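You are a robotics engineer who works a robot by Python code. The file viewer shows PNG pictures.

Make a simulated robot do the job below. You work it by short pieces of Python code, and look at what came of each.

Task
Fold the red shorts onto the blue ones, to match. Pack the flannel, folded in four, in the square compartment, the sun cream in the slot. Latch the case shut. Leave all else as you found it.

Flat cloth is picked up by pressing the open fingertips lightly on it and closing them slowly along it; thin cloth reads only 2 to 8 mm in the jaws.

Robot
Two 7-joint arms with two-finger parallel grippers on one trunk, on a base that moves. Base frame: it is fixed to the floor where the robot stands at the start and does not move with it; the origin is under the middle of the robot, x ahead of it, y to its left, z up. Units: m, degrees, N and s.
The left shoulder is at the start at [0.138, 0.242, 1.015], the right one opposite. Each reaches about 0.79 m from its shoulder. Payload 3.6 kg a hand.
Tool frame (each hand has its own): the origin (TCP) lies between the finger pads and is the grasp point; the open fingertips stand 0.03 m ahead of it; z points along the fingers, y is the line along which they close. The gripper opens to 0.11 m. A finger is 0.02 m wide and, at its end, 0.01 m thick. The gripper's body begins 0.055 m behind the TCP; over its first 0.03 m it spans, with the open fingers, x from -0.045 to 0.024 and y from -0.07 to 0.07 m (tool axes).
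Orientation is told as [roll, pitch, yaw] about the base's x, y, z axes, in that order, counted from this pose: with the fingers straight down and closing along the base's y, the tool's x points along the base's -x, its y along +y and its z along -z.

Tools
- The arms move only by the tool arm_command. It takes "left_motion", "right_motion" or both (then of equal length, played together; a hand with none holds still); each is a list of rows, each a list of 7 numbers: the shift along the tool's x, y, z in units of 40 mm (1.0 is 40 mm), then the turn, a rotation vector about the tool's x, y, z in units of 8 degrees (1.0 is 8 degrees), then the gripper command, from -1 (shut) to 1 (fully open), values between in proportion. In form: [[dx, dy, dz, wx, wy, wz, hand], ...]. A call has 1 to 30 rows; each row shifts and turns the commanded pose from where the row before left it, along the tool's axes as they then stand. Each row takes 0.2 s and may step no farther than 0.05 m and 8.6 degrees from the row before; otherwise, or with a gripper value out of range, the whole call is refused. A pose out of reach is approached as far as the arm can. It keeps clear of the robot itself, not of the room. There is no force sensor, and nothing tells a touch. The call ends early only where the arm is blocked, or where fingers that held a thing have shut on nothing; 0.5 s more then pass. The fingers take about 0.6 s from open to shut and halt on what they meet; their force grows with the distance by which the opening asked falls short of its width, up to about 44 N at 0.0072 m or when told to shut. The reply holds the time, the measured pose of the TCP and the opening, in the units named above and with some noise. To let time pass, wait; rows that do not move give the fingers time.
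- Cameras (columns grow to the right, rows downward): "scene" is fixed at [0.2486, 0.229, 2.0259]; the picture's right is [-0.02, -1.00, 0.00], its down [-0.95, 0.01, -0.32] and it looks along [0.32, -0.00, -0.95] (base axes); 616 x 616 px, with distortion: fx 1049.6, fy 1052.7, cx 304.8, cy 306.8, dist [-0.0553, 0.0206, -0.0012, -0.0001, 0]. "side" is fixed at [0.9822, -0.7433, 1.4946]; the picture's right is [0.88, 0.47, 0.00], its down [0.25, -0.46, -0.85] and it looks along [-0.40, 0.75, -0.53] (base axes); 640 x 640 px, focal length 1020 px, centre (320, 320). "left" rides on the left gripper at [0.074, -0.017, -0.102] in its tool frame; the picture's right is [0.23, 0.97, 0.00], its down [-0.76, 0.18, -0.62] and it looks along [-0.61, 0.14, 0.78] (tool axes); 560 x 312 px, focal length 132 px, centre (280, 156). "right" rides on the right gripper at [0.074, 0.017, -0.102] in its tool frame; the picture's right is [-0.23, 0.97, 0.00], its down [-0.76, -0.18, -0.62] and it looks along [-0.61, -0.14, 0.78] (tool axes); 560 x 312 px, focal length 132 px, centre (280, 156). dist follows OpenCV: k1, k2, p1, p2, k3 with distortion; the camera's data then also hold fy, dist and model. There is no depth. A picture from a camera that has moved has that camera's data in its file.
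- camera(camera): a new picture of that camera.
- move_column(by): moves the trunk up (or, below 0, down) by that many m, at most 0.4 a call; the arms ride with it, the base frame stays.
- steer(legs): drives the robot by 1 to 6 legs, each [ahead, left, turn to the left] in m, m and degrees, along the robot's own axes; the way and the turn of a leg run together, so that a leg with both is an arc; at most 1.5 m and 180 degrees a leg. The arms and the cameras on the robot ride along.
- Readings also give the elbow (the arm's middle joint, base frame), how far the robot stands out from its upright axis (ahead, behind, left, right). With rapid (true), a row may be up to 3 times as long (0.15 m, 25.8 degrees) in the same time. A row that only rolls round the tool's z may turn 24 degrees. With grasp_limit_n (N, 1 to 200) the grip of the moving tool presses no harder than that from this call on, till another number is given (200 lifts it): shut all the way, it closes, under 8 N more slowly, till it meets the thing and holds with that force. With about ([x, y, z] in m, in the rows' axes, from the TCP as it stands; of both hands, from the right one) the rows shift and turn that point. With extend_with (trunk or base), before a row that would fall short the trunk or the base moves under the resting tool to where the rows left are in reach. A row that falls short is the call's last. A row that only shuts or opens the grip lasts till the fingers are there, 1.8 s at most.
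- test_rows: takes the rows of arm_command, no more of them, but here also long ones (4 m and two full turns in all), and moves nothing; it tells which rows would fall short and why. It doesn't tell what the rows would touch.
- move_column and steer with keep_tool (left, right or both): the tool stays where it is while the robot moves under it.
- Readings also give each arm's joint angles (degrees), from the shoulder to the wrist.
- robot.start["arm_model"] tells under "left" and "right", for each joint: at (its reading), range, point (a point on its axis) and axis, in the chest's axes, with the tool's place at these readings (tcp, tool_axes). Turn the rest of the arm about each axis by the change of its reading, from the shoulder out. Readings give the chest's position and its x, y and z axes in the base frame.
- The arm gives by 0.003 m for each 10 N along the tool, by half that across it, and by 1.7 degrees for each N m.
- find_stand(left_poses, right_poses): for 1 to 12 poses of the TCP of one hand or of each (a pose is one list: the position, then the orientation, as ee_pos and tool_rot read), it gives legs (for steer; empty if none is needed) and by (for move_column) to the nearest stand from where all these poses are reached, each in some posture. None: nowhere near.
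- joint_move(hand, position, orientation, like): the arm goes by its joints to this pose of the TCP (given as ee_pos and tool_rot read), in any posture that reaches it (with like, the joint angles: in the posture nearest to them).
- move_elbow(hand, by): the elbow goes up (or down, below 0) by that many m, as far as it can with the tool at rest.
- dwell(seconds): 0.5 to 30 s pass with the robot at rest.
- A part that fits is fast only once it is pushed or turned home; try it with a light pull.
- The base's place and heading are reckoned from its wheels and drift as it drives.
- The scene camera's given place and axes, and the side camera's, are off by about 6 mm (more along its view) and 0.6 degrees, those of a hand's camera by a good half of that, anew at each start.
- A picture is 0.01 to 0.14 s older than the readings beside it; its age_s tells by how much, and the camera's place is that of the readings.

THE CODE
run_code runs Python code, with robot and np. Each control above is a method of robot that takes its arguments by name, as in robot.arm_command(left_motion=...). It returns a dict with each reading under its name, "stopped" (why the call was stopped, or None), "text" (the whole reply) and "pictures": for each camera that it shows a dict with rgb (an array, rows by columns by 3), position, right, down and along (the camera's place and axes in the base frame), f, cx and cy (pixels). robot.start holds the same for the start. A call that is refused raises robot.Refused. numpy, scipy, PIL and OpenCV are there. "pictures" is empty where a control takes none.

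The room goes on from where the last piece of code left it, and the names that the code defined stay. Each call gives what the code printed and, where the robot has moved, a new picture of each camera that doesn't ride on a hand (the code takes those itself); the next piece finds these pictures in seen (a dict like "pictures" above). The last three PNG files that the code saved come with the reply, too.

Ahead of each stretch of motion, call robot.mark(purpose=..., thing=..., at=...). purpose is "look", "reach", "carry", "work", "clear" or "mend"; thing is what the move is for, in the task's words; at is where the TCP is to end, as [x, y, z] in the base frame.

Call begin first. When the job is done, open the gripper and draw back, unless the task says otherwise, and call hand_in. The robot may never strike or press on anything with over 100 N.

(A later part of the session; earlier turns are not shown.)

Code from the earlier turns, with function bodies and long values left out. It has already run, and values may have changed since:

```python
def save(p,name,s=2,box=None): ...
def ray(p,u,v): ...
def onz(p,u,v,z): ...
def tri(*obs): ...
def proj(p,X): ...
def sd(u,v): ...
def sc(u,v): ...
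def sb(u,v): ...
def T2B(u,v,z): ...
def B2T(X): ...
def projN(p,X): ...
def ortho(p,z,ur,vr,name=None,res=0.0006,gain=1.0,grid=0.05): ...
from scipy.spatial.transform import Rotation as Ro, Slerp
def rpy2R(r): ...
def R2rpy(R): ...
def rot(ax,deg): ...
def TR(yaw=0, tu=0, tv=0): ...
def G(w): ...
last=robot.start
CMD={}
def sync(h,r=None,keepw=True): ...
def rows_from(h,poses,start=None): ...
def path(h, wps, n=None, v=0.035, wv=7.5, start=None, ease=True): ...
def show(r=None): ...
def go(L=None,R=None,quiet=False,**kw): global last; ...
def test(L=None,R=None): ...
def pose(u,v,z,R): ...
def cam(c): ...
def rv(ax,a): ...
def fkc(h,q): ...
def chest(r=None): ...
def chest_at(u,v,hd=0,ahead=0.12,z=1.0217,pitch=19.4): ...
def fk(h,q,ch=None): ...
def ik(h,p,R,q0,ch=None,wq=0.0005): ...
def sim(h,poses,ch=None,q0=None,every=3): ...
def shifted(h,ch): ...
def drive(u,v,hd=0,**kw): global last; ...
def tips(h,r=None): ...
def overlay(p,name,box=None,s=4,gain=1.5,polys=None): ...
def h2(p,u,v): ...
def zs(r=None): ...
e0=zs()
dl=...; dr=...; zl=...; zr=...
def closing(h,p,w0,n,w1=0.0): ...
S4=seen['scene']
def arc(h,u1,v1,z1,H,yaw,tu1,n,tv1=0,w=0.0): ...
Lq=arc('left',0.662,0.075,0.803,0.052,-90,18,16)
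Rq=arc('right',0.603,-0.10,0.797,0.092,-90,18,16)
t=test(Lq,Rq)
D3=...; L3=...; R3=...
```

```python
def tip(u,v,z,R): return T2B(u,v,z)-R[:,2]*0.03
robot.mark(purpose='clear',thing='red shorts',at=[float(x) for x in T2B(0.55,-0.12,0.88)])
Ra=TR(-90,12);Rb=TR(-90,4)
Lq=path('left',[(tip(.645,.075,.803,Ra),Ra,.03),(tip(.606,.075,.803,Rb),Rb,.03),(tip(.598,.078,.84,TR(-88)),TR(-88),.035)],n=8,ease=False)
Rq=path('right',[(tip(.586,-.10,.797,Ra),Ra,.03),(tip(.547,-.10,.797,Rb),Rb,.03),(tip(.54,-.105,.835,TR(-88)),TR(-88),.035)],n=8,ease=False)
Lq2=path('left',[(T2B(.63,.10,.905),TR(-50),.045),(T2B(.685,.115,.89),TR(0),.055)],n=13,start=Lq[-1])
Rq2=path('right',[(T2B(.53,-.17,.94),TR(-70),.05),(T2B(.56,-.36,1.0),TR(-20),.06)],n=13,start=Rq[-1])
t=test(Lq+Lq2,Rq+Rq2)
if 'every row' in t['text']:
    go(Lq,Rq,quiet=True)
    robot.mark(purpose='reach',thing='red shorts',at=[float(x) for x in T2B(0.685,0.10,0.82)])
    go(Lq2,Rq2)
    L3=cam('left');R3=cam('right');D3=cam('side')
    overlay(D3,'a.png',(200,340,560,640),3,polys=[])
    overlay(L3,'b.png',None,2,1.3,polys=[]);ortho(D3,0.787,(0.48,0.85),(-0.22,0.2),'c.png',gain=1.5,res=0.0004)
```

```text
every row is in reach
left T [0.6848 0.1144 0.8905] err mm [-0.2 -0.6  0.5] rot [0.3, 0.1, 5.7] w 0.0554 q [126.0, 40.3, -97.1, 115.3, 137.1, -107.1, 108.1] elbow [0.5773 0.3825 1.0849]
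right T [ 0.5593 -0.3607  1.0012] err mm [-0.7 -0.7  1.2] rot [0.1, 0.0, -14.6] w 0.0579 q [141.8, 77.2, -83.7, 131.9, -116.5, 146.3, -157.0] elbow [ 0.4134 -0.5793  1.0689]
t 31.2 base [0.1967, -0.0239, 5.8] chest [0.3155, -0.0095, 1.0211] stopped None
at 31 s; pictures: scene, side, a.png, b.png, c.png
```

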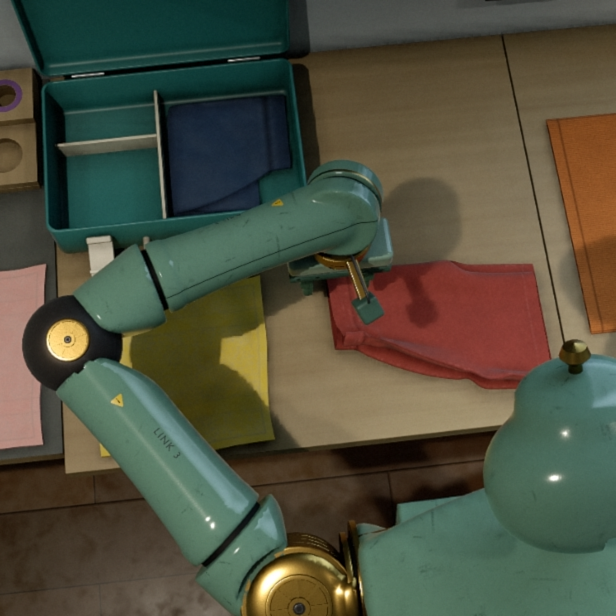

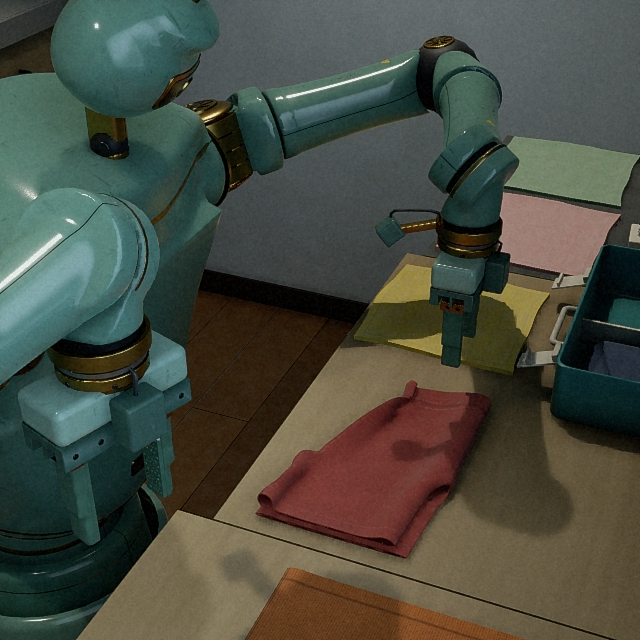

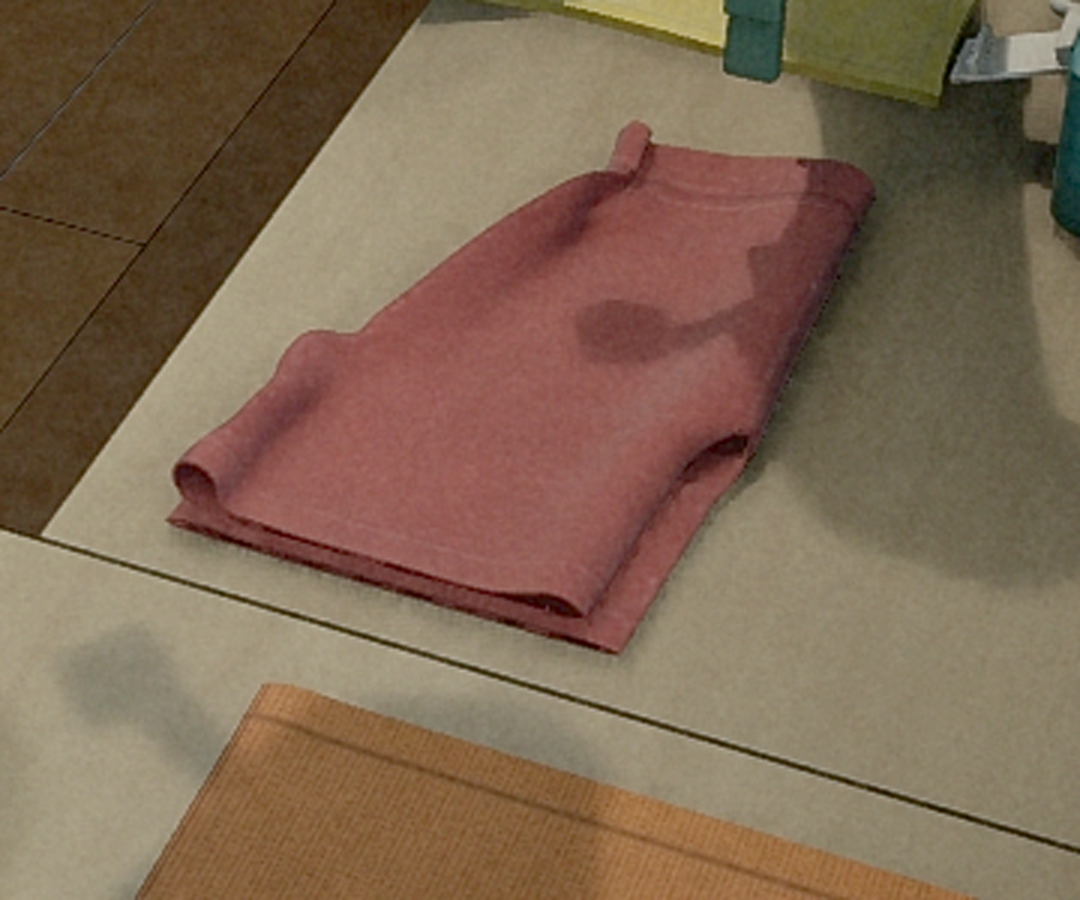

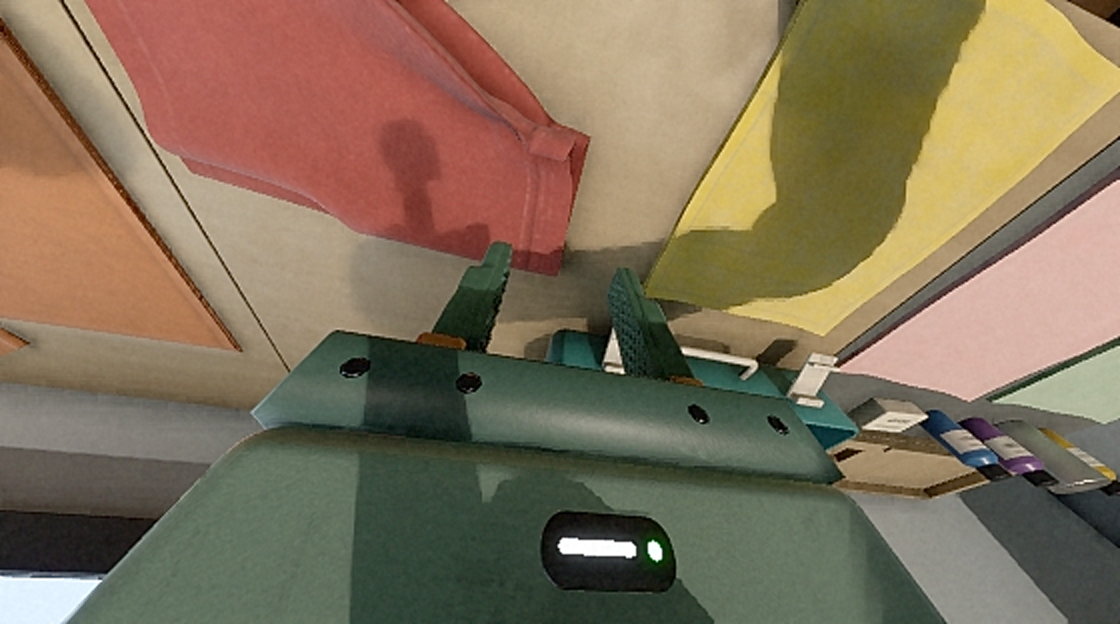

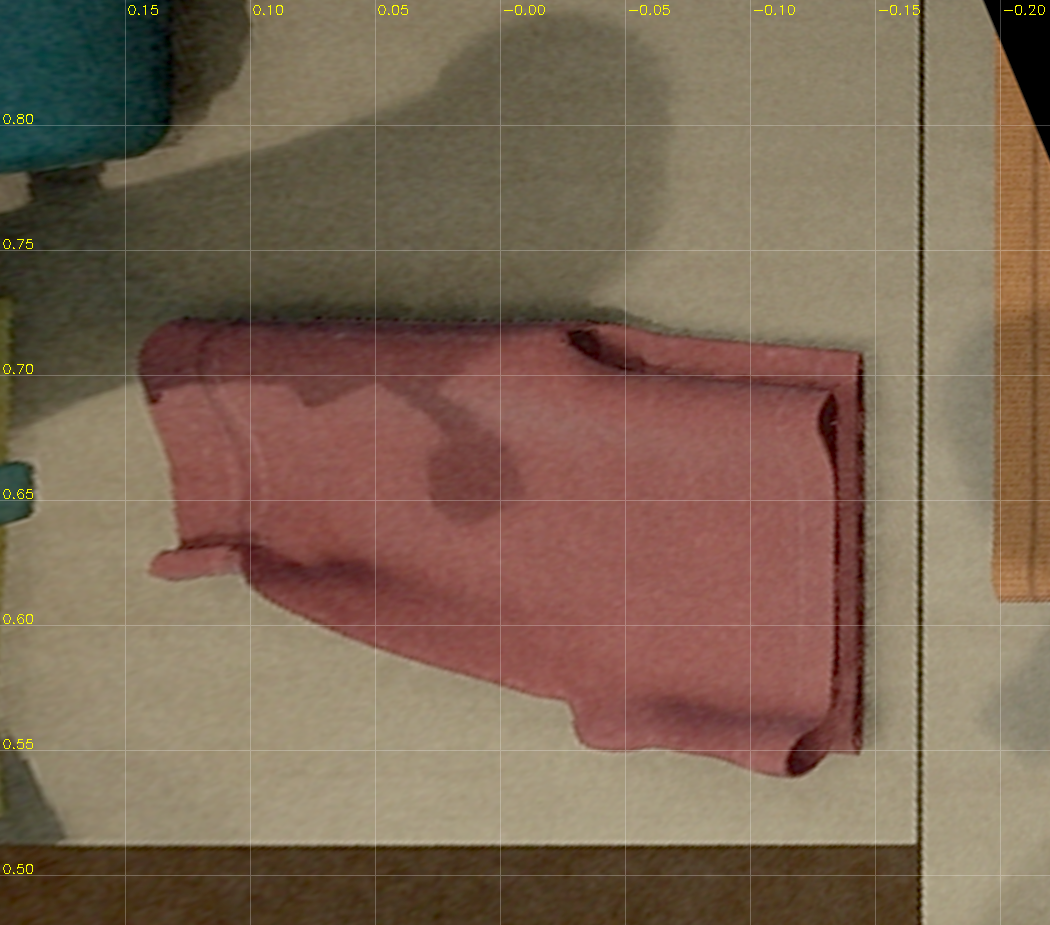

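```python
ortho(L3,0.79,(0.5,0.85),(-0.22,0.25),'a.png',gain=1.0,res=0.0004)
ortho(seen['scene'],0.79,(0.5,0.85),(-0.22,0.25),'b.png',gain=1.2,res=0.0004)
save(L3,'c.png',8,(415,185,560,260))
```

```text
at 31 s; pictures: a.png, b.png, c.png
```

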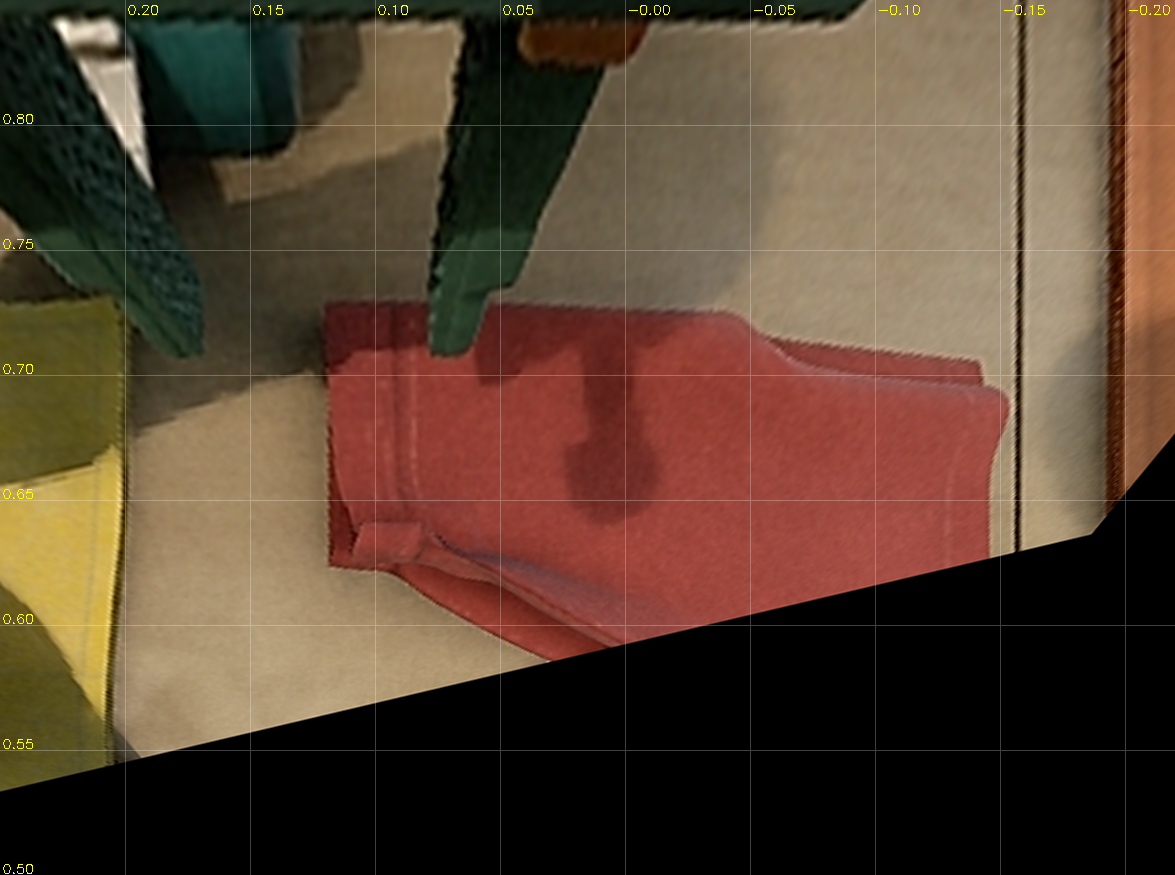

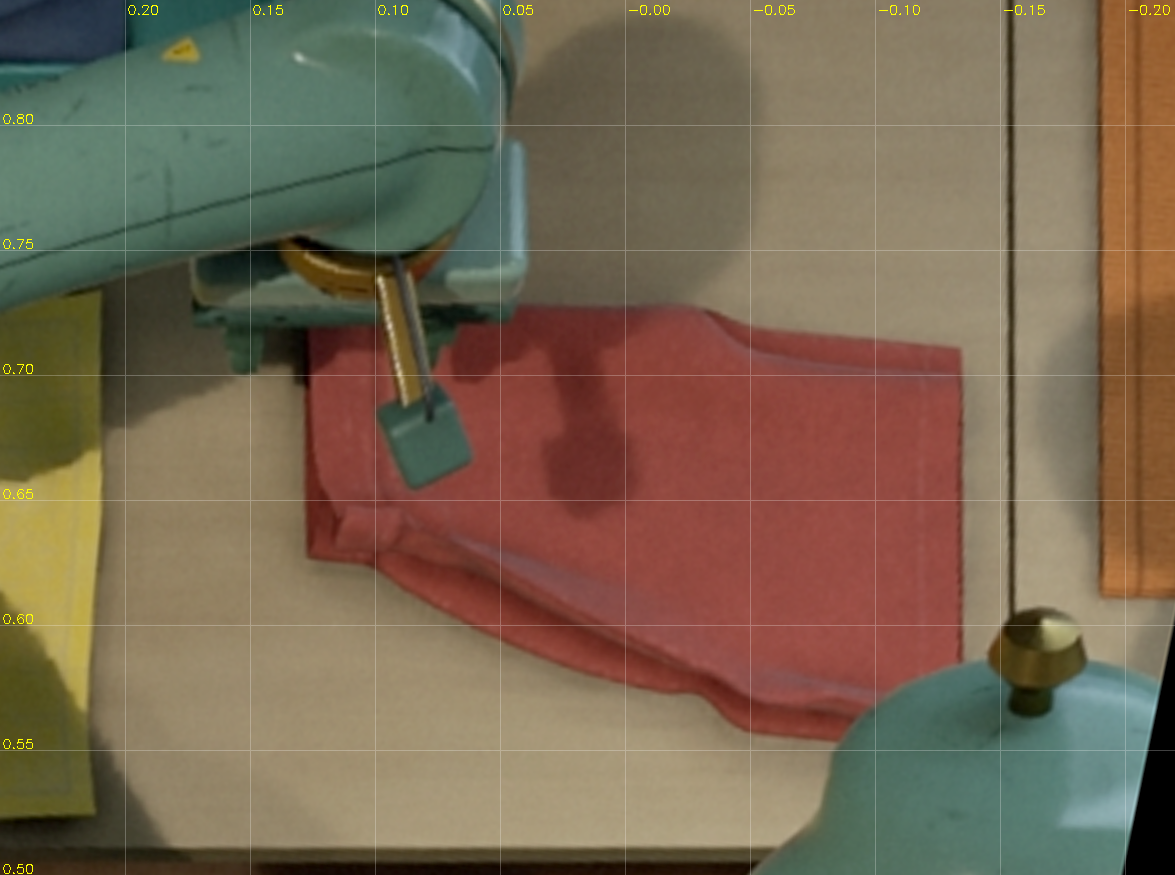

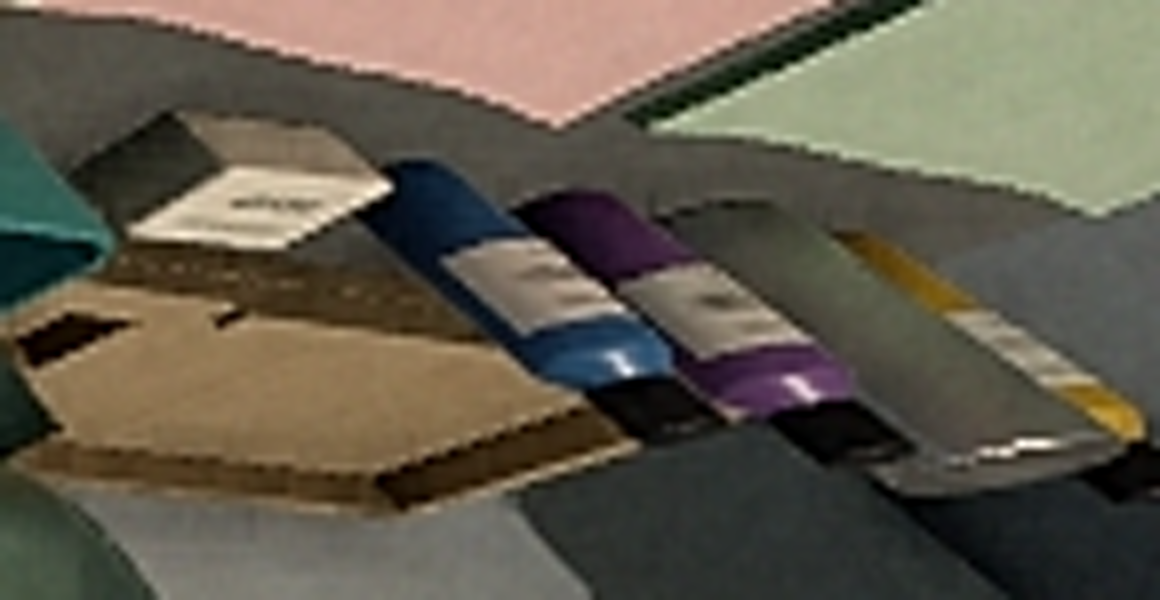

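```python
Rg=TR(0,0,-3)
go(path('left',[(tip(.674,.101,.815,Rg),Rg,.048),(tip(.672,.099,.784,Rg),Rg,.048)],n=7))
print(zs())
if zs()[0]<2.5:
    go(path('left',[(tip(.672,.099,.7815,Rg),Rg,.048)],n=1));print(zs())
L3=cam('left');D3=cam('side')
overlay(D3,'a.png',(330,330,530,490),5,polys=[])
overlay(L3,'b.png',(160,40,400,200),4,1.2,polys=[])
```

```text
left T [0.6717 0.1002 0.8148] err mm [-0.3 -0.4  0.8] rot [-2.8, 0.2, 5.7] w 0.0483 q [114.8, 40.6, -98.1, 119.5, 121.8, -97.6, 108.1] elbow [0.5844 0.3838 1.0349]
right T [ 0.5593 -0.3606  1.0012] err mm [-0.7 -0.6  1.2] rot [0.0, 0.0, -14.6] w 0.0579 q [141.8, 77.2, -83.7, 132.0, -116.5, 146.3, -156.9] elbow [ 0.4134 -0.5793  1.0689]
t 32.9 base [0.1967, -0.0239, 5.8] chest [0.3154, -0.0095, 1.0212] stopped None
[np.float64(0.8), np.float64(1.2)]
left T [0.6713 0.1003 0.8139] err mm [-0.7 -0.3  2.4] rot [-2.9, 0.0, 5.6] w 0.0483 q [114.6, 40.8, -98.1, 119.5, 121.3, -97.4, 108.0] elbow [0.5847 0.3846 1.0329]
right T [ 0.559  -0.3605  1.0013] err mm [-1.  -0.5  1.3] rot [0.0, 0.0, -14.6] w 0.0579 q [141.7, 77.2, -83.7, 132.0, -116.5, 146.3, -156.9] elbow [ 0.4134 -0.5793  1.0689]
t 33.5 base [0.1967, -0.0239, 5.8] chest [0.315, -0.0095, 1.0213] stopped None
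[np.float64(2.4), np.float64(1.3)]
at 33 s; pictures: scene, side, a.png, b.png
```

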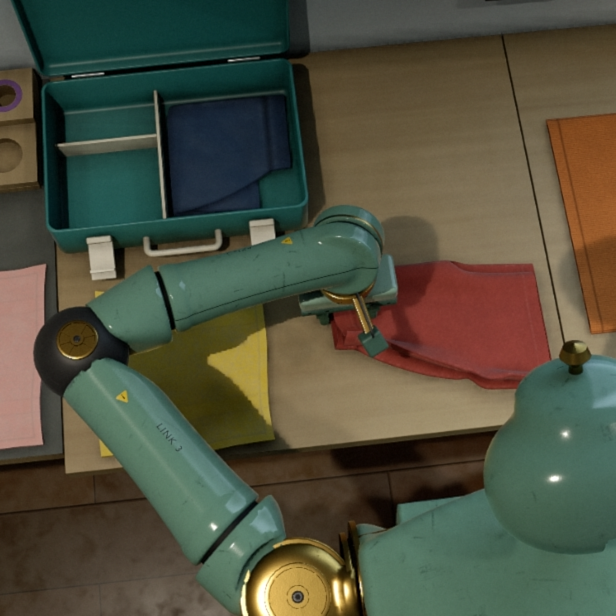

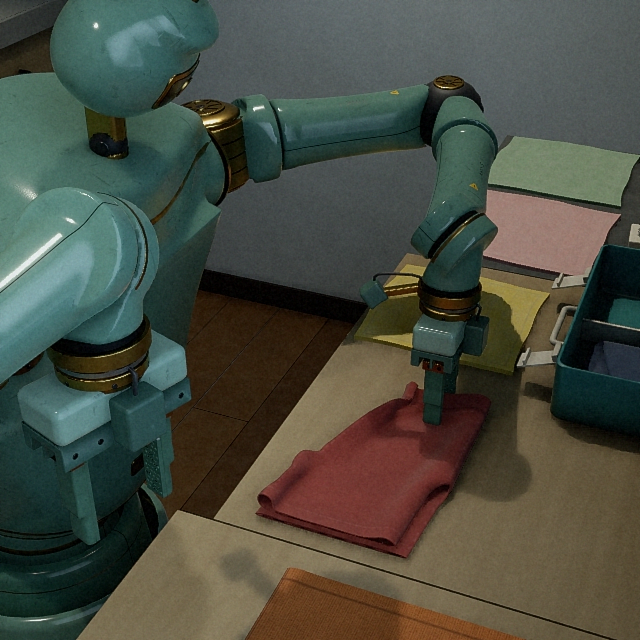

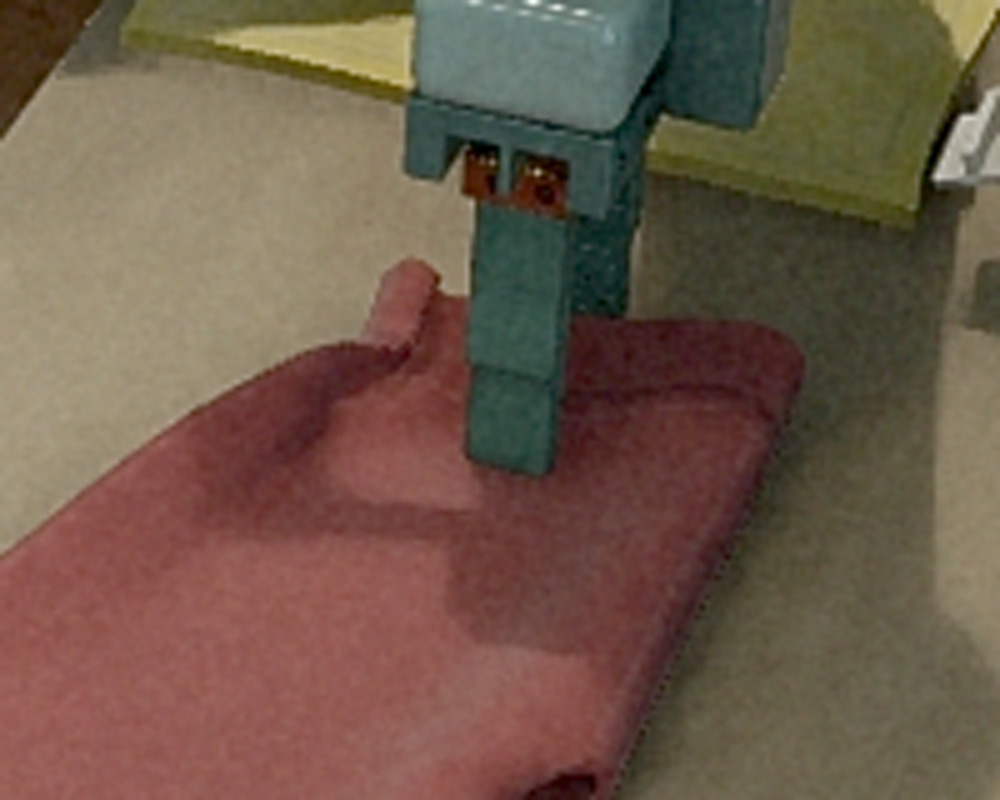

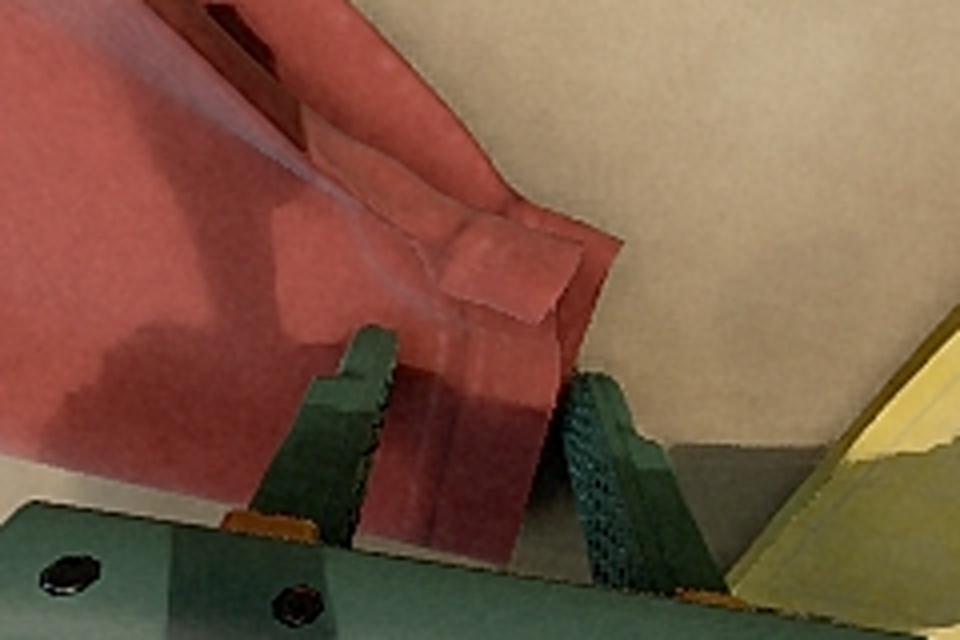

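```python
robot.mark(purpose='work',thing='red shorts',at=[float(x) for x in T2B(0.672,-0.10,0.835)])
n=8
Lq=[(tip(.672,.099+0.018*(i+1)/n,.7805,Rg),Rg,.048*(1-(i+1)/n)) for i in range(n)]
go(Lq+[Lq[-1]])
L3=cam('left');D3=cam('side')
overlay(D3,'a.png',(230,330,530,580),4,polys=[])
overlay(L3,'b.png',(100,0,400,200),4,1.2,polys=[])
ortho(cam('scene'),0.79,(0.5,0.85),(-0.22,0.25),'c.png',gain=1.2,res=0.0004)
```

```text
left T [0.6714 0.1166 0.8147] err mm [-0.6 -2.   4.2] rot [-3.0, 0.0, 5.4] w 0.0094 q [114.6, 43.8, -97.9, 120.5, 121.5, -97.7, 105.8] elbow [0.5748 0.3977 1.0328]
right T [ 0.5588 -0.3608  1.0013] err mm [-1.2 -0.8  1.3] rot [0.1, 0.0, -14.6] w 0.0579 q [141.7, 77.2, -83.7, 132.0, -116.5, 146.3, -156.9] elbow [ 0.4134 -0.5793  1.0689]
t 35.7 base [0.1967, -0.0239, 5.8] chest [0.3147, -0.0098, 1.021] stopped None
at 36 s; pictures: scene, side, a.png, b.png, c.png
```

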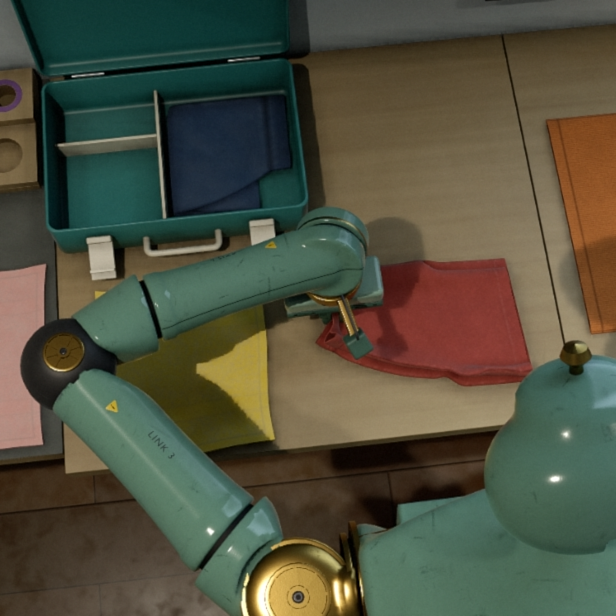

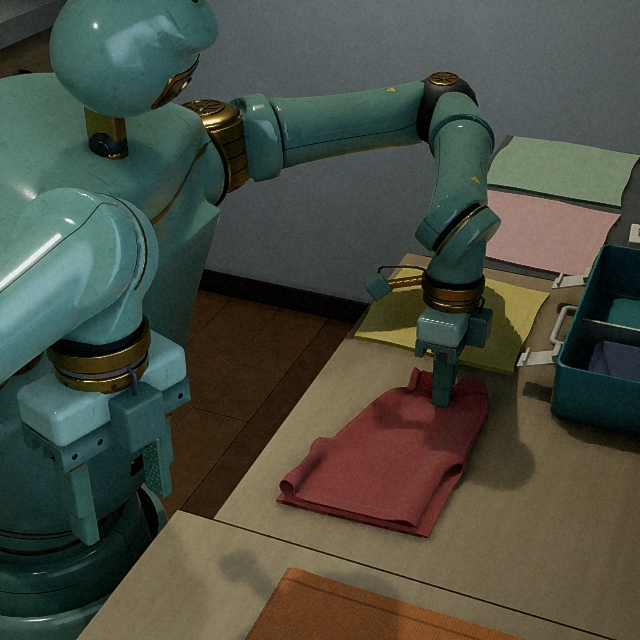

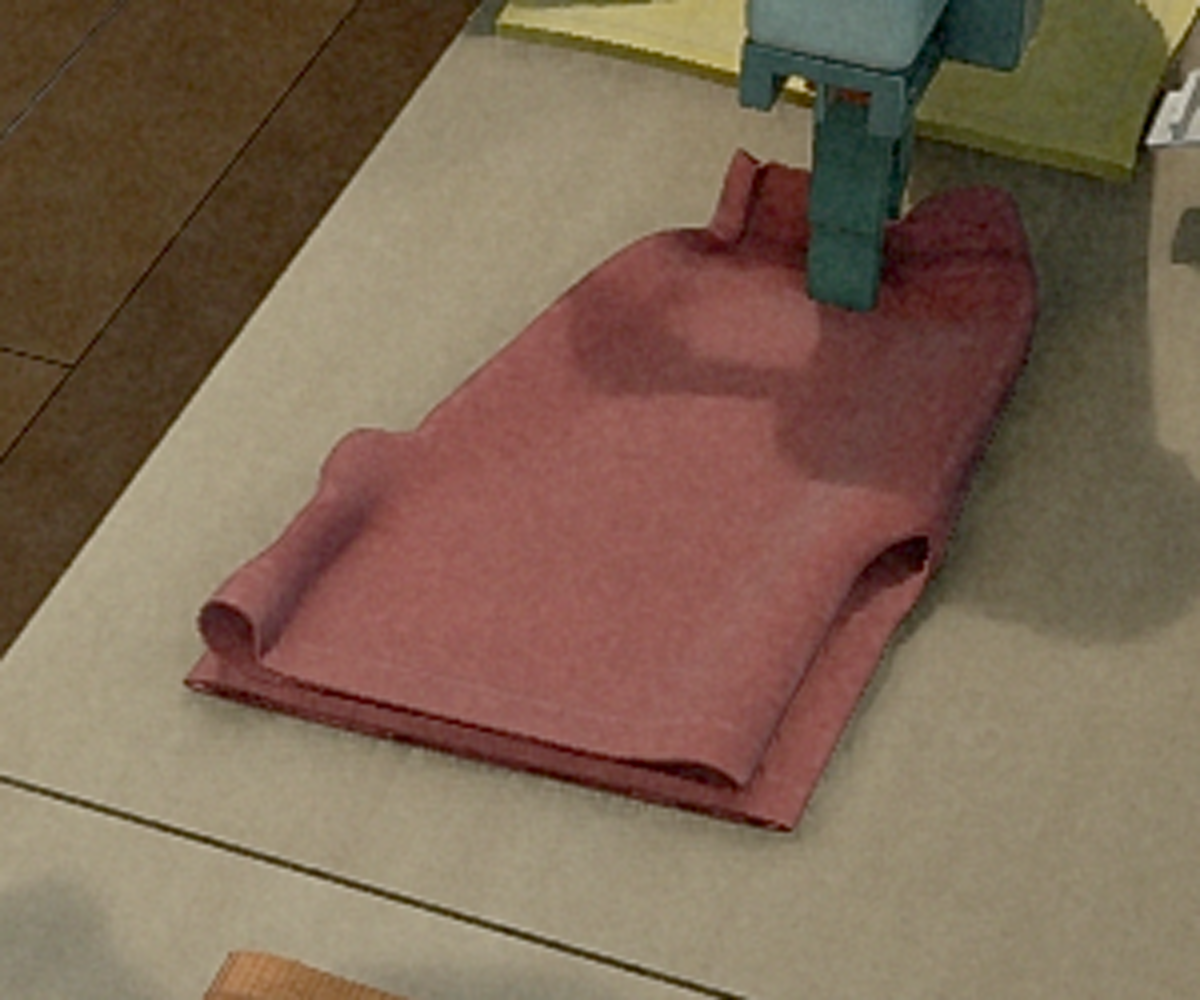

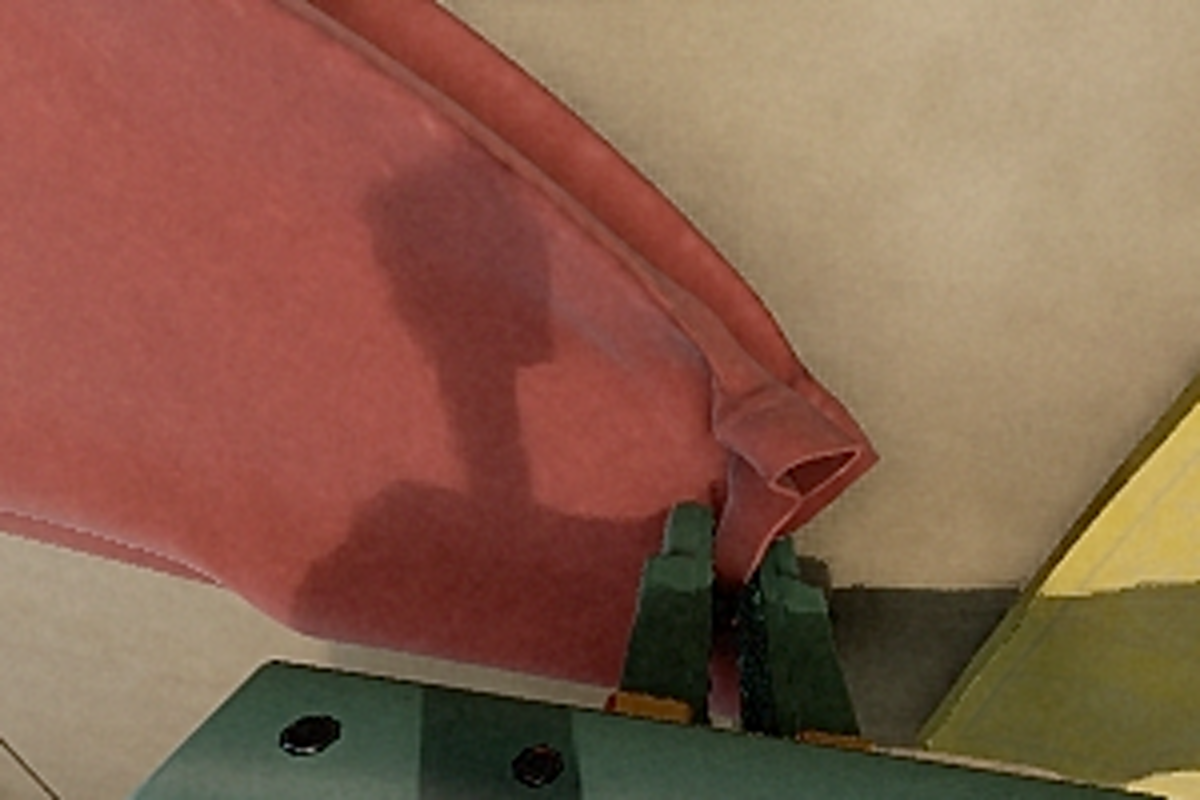

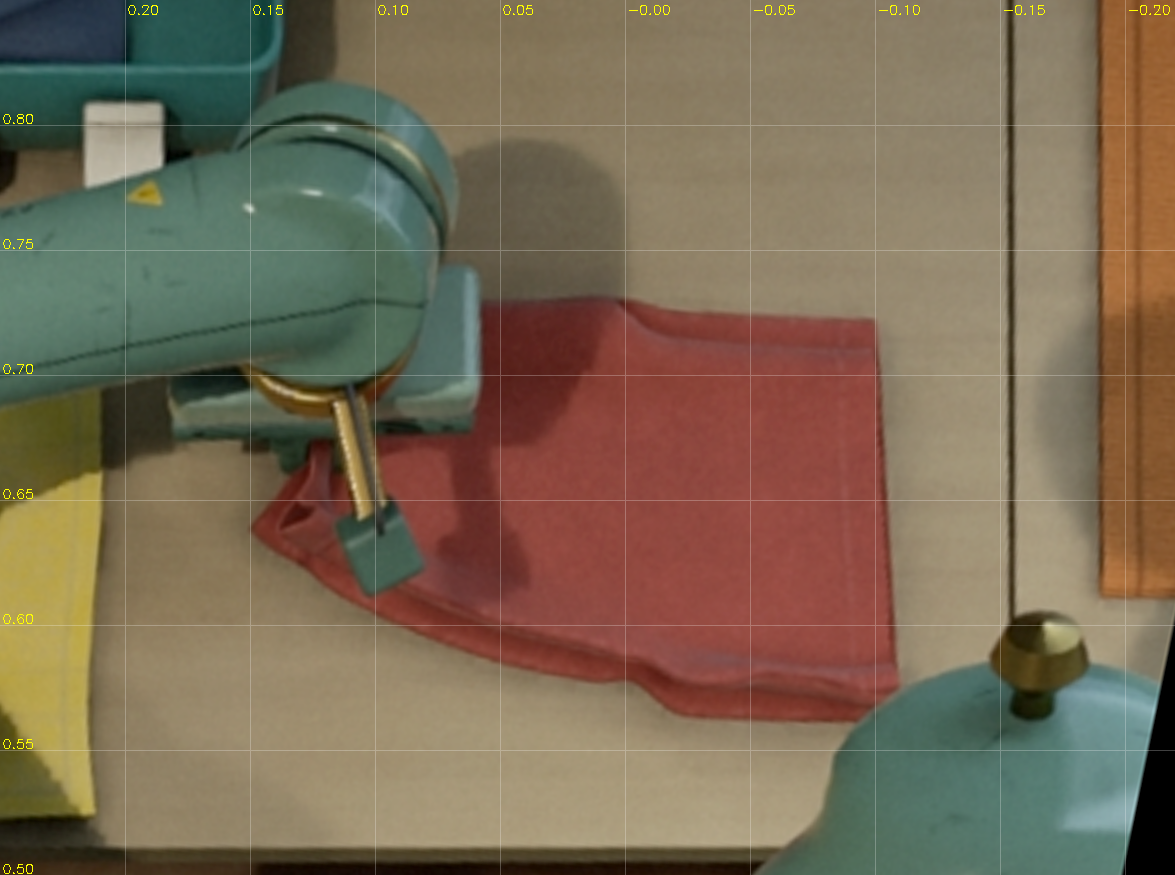

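```python
def arc2(h,u1,v1,z1,H,R1,n,w=0.0):
    p0,Ra,_=CMD[h];t0=B2T(p0+Ra[:,2]*0.03);out=[]
    sl=Slerp([0,1],Ro.from_matrix([Ra,R1]))
    inc=np.ones(n);inc[0]=.6;inc[-1]=.5;s=np.minimum(np.cumsum(inc)/inc.sum(),1)
    for x in s:
        k=min(1,0.5*(1-np.cos(np.pi*x))*0.6+0.4*x)
        Q=sl(k).as_matrix()
        t=T2B(t0[0]+(u1-t0[0])*k,t0[1]+(v1-t0[1])*k,t0[2]+(z1-t0[2])*k+H*np.sin(np.pi*x))
        out.append((t-Q[:,2]*0.03,Q,w))
    return out
Lq=arc2('left',0.684,-0.100,0.806,0.078,TR(3,0,25),16)
t=test(Lq)
if 'every row' in t['text']:
    go(Lq)
    L3=cam('left');D3=cam('side')
    overlay(D3,'a.png',(230,330,530,580),4,polys=[])
    overlay(L3,'b.png',None,2,1.2,polys=[])
```

```text
every row is in reach
left T [ 0.6837 -0.1135  0.8332] err mm [-0.3 -0.9  0. ] rot [25.1, -1.6, 8.3] w 0.0086 q [123.2, -18.4, -109.0, 68.1, 149.9, -122.5, 126.8] elbow [0.6125 0.0787 1.075 ]
right T [ 0.5593 -0.3609  1.0013] err mm [-0.7 -0.9  1.3] rot [0.0, 0.0, -14.6] w 0.0579 q [141.6, 77.2, -83.8, 132.0, -116.5, 146.1, -156.8] elbow [ 0.4134 -0.5794  1.0698]
t 39.4 base [0.1967, -0.0239, 5.8] chest [0.315, -0.0099, 1.0217] stopped None
at 39 s; pictures: scene, side, a.png, b.png
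```

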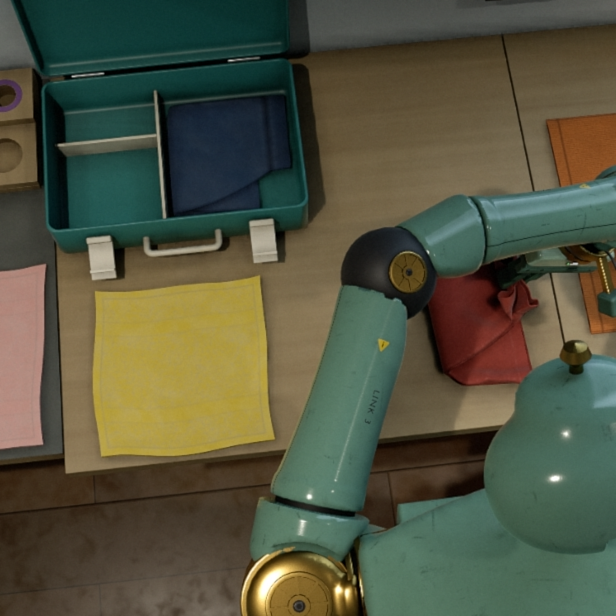

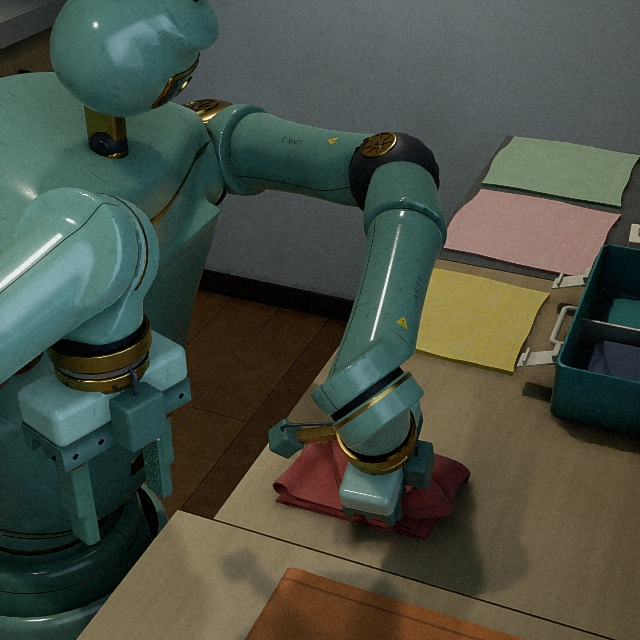

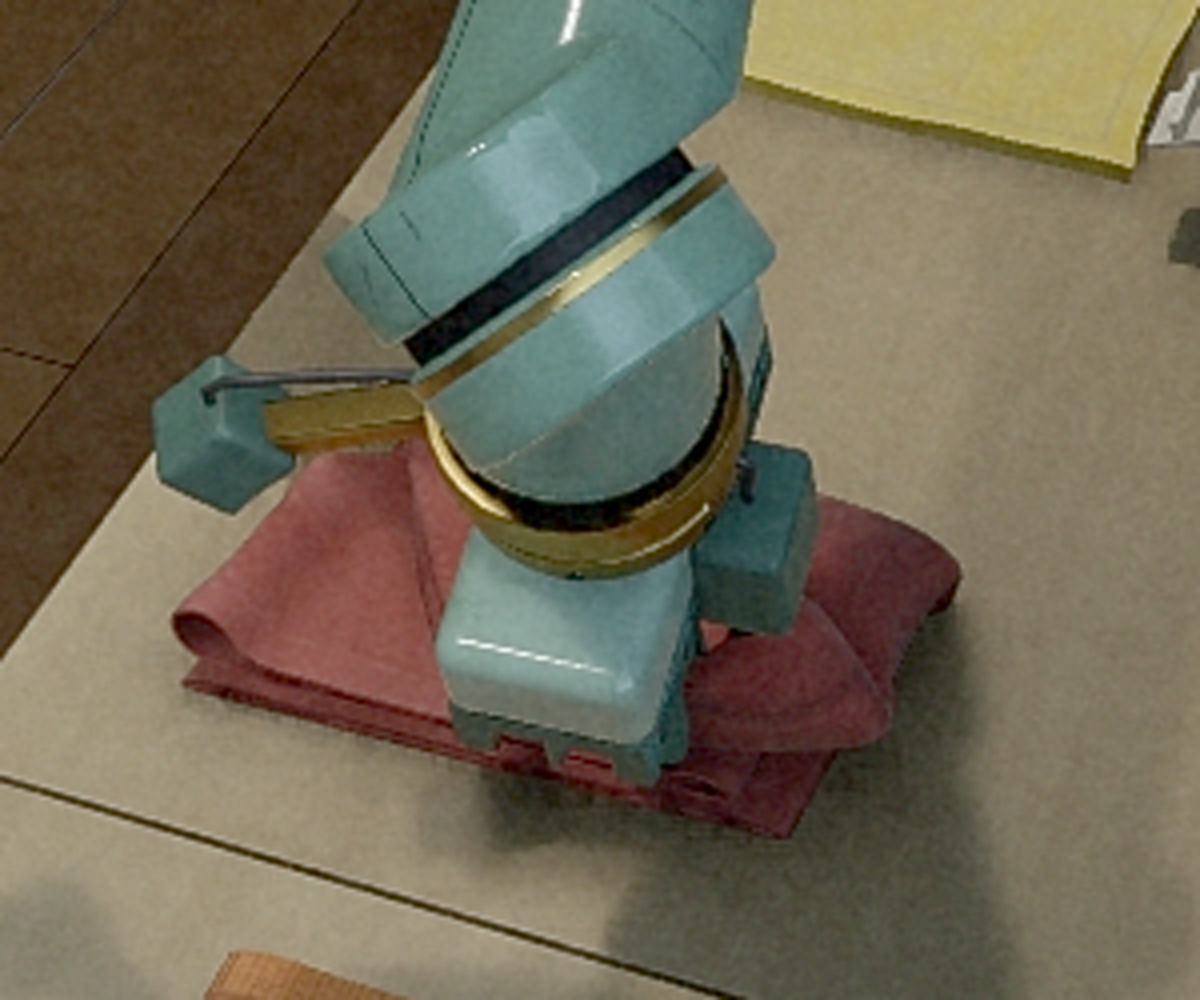

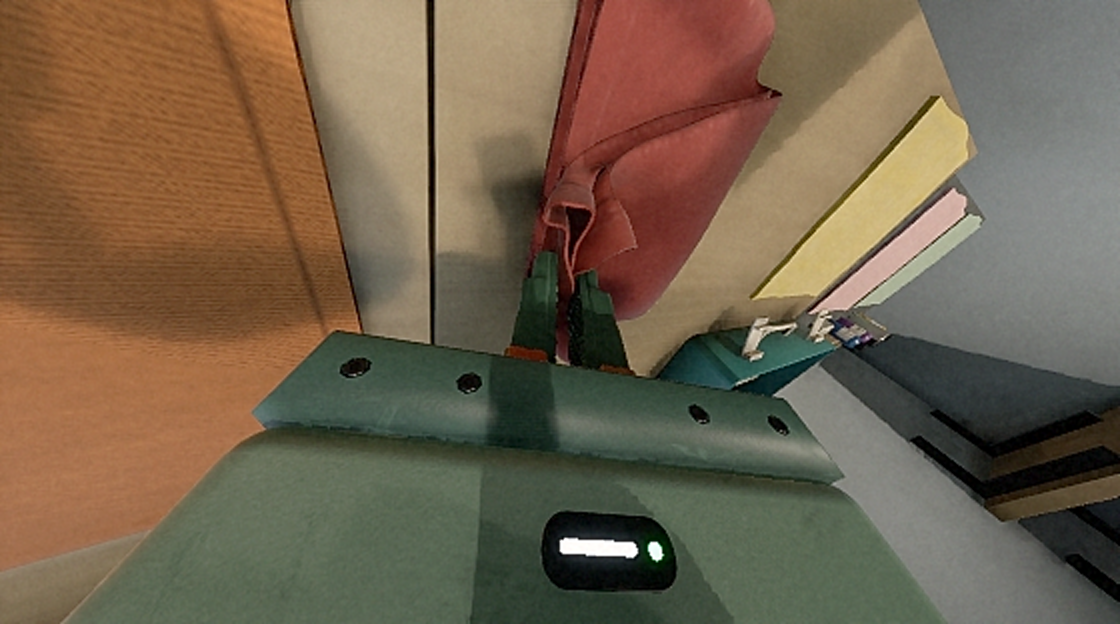

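```python
robot.mark(purpose='clear',thing='red shorts',at=[float(x) for x in T2B(0.68,-0.17,0.87)])
Ra=TR(3,0,16);Rb=TR(3,0,0)
Lq=path('left',[(tip(.682,-.116,.803,Ra),Ra,.028),(tip(.680,-.148,.797,TR(3,0,6)),TR(3,0,6),.028),(tip(.680,-.172,.799,Rb),Rb,.028),(tip(.680,-.178,.835,Rb),Rb,.035)],n=11,ease=False)
Lq2=path('left',[(T2B(.675,-.13,.905),Rb,.045),(T2B(.655,.04,.91),TR(3,0,-12),.06)],n=9,start=Lq[-1])
t=test(Lq+Lq2)
if 'every row' in t['text']:
    go(Lq,quiet=True)
    robot.mark(purpose='reach',thing='red shorts',at=[float(x) for x in T2B(0.65,0.0,0.82)])
    go(Lq2)
    L3=cam('left');D3=cam('side');R3=cam('right')
    overlay(D3,'a.png',(230,370,530,620),4,polys=[])
    overlay(L3,'b.png',None,2,1.2,polys=[])
    ortho(cam('scene'),0.795,(0.5,0.85),(-0.22,0.25),'c.png',gain=1.2,res=0.0004)
```

```text
every row is in reach
left T [0.6547 0.0392 0.9103] err mm [-0.3 -0.8  0.3] rot [-11.9, 0.4, 8.5] w 0.0587 q [119.7, 35.6, -85.7, 119.0, 134.1, -99.9, 117.9] elbow [0.5955 0.3606 1.0659]
right T [ 0.5593 -0.3606  1.0011] err mm [-0.7 -0.6  1.1] rot [0.0, 0.0, -14.6] w 0.0579 q [141.5, 77.2, -83.8, 132.0, -116.5, 146.1, -156.8] elbow [ 0.4125 -0.5792  1.07  ]
t 44.2 base [0.1967, -0.0239, 5.8] chest [0.315, -0.0097, 1.0217] stopped None
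at 44 s; pictures: scene, side, a.png, b.png, c.png
```

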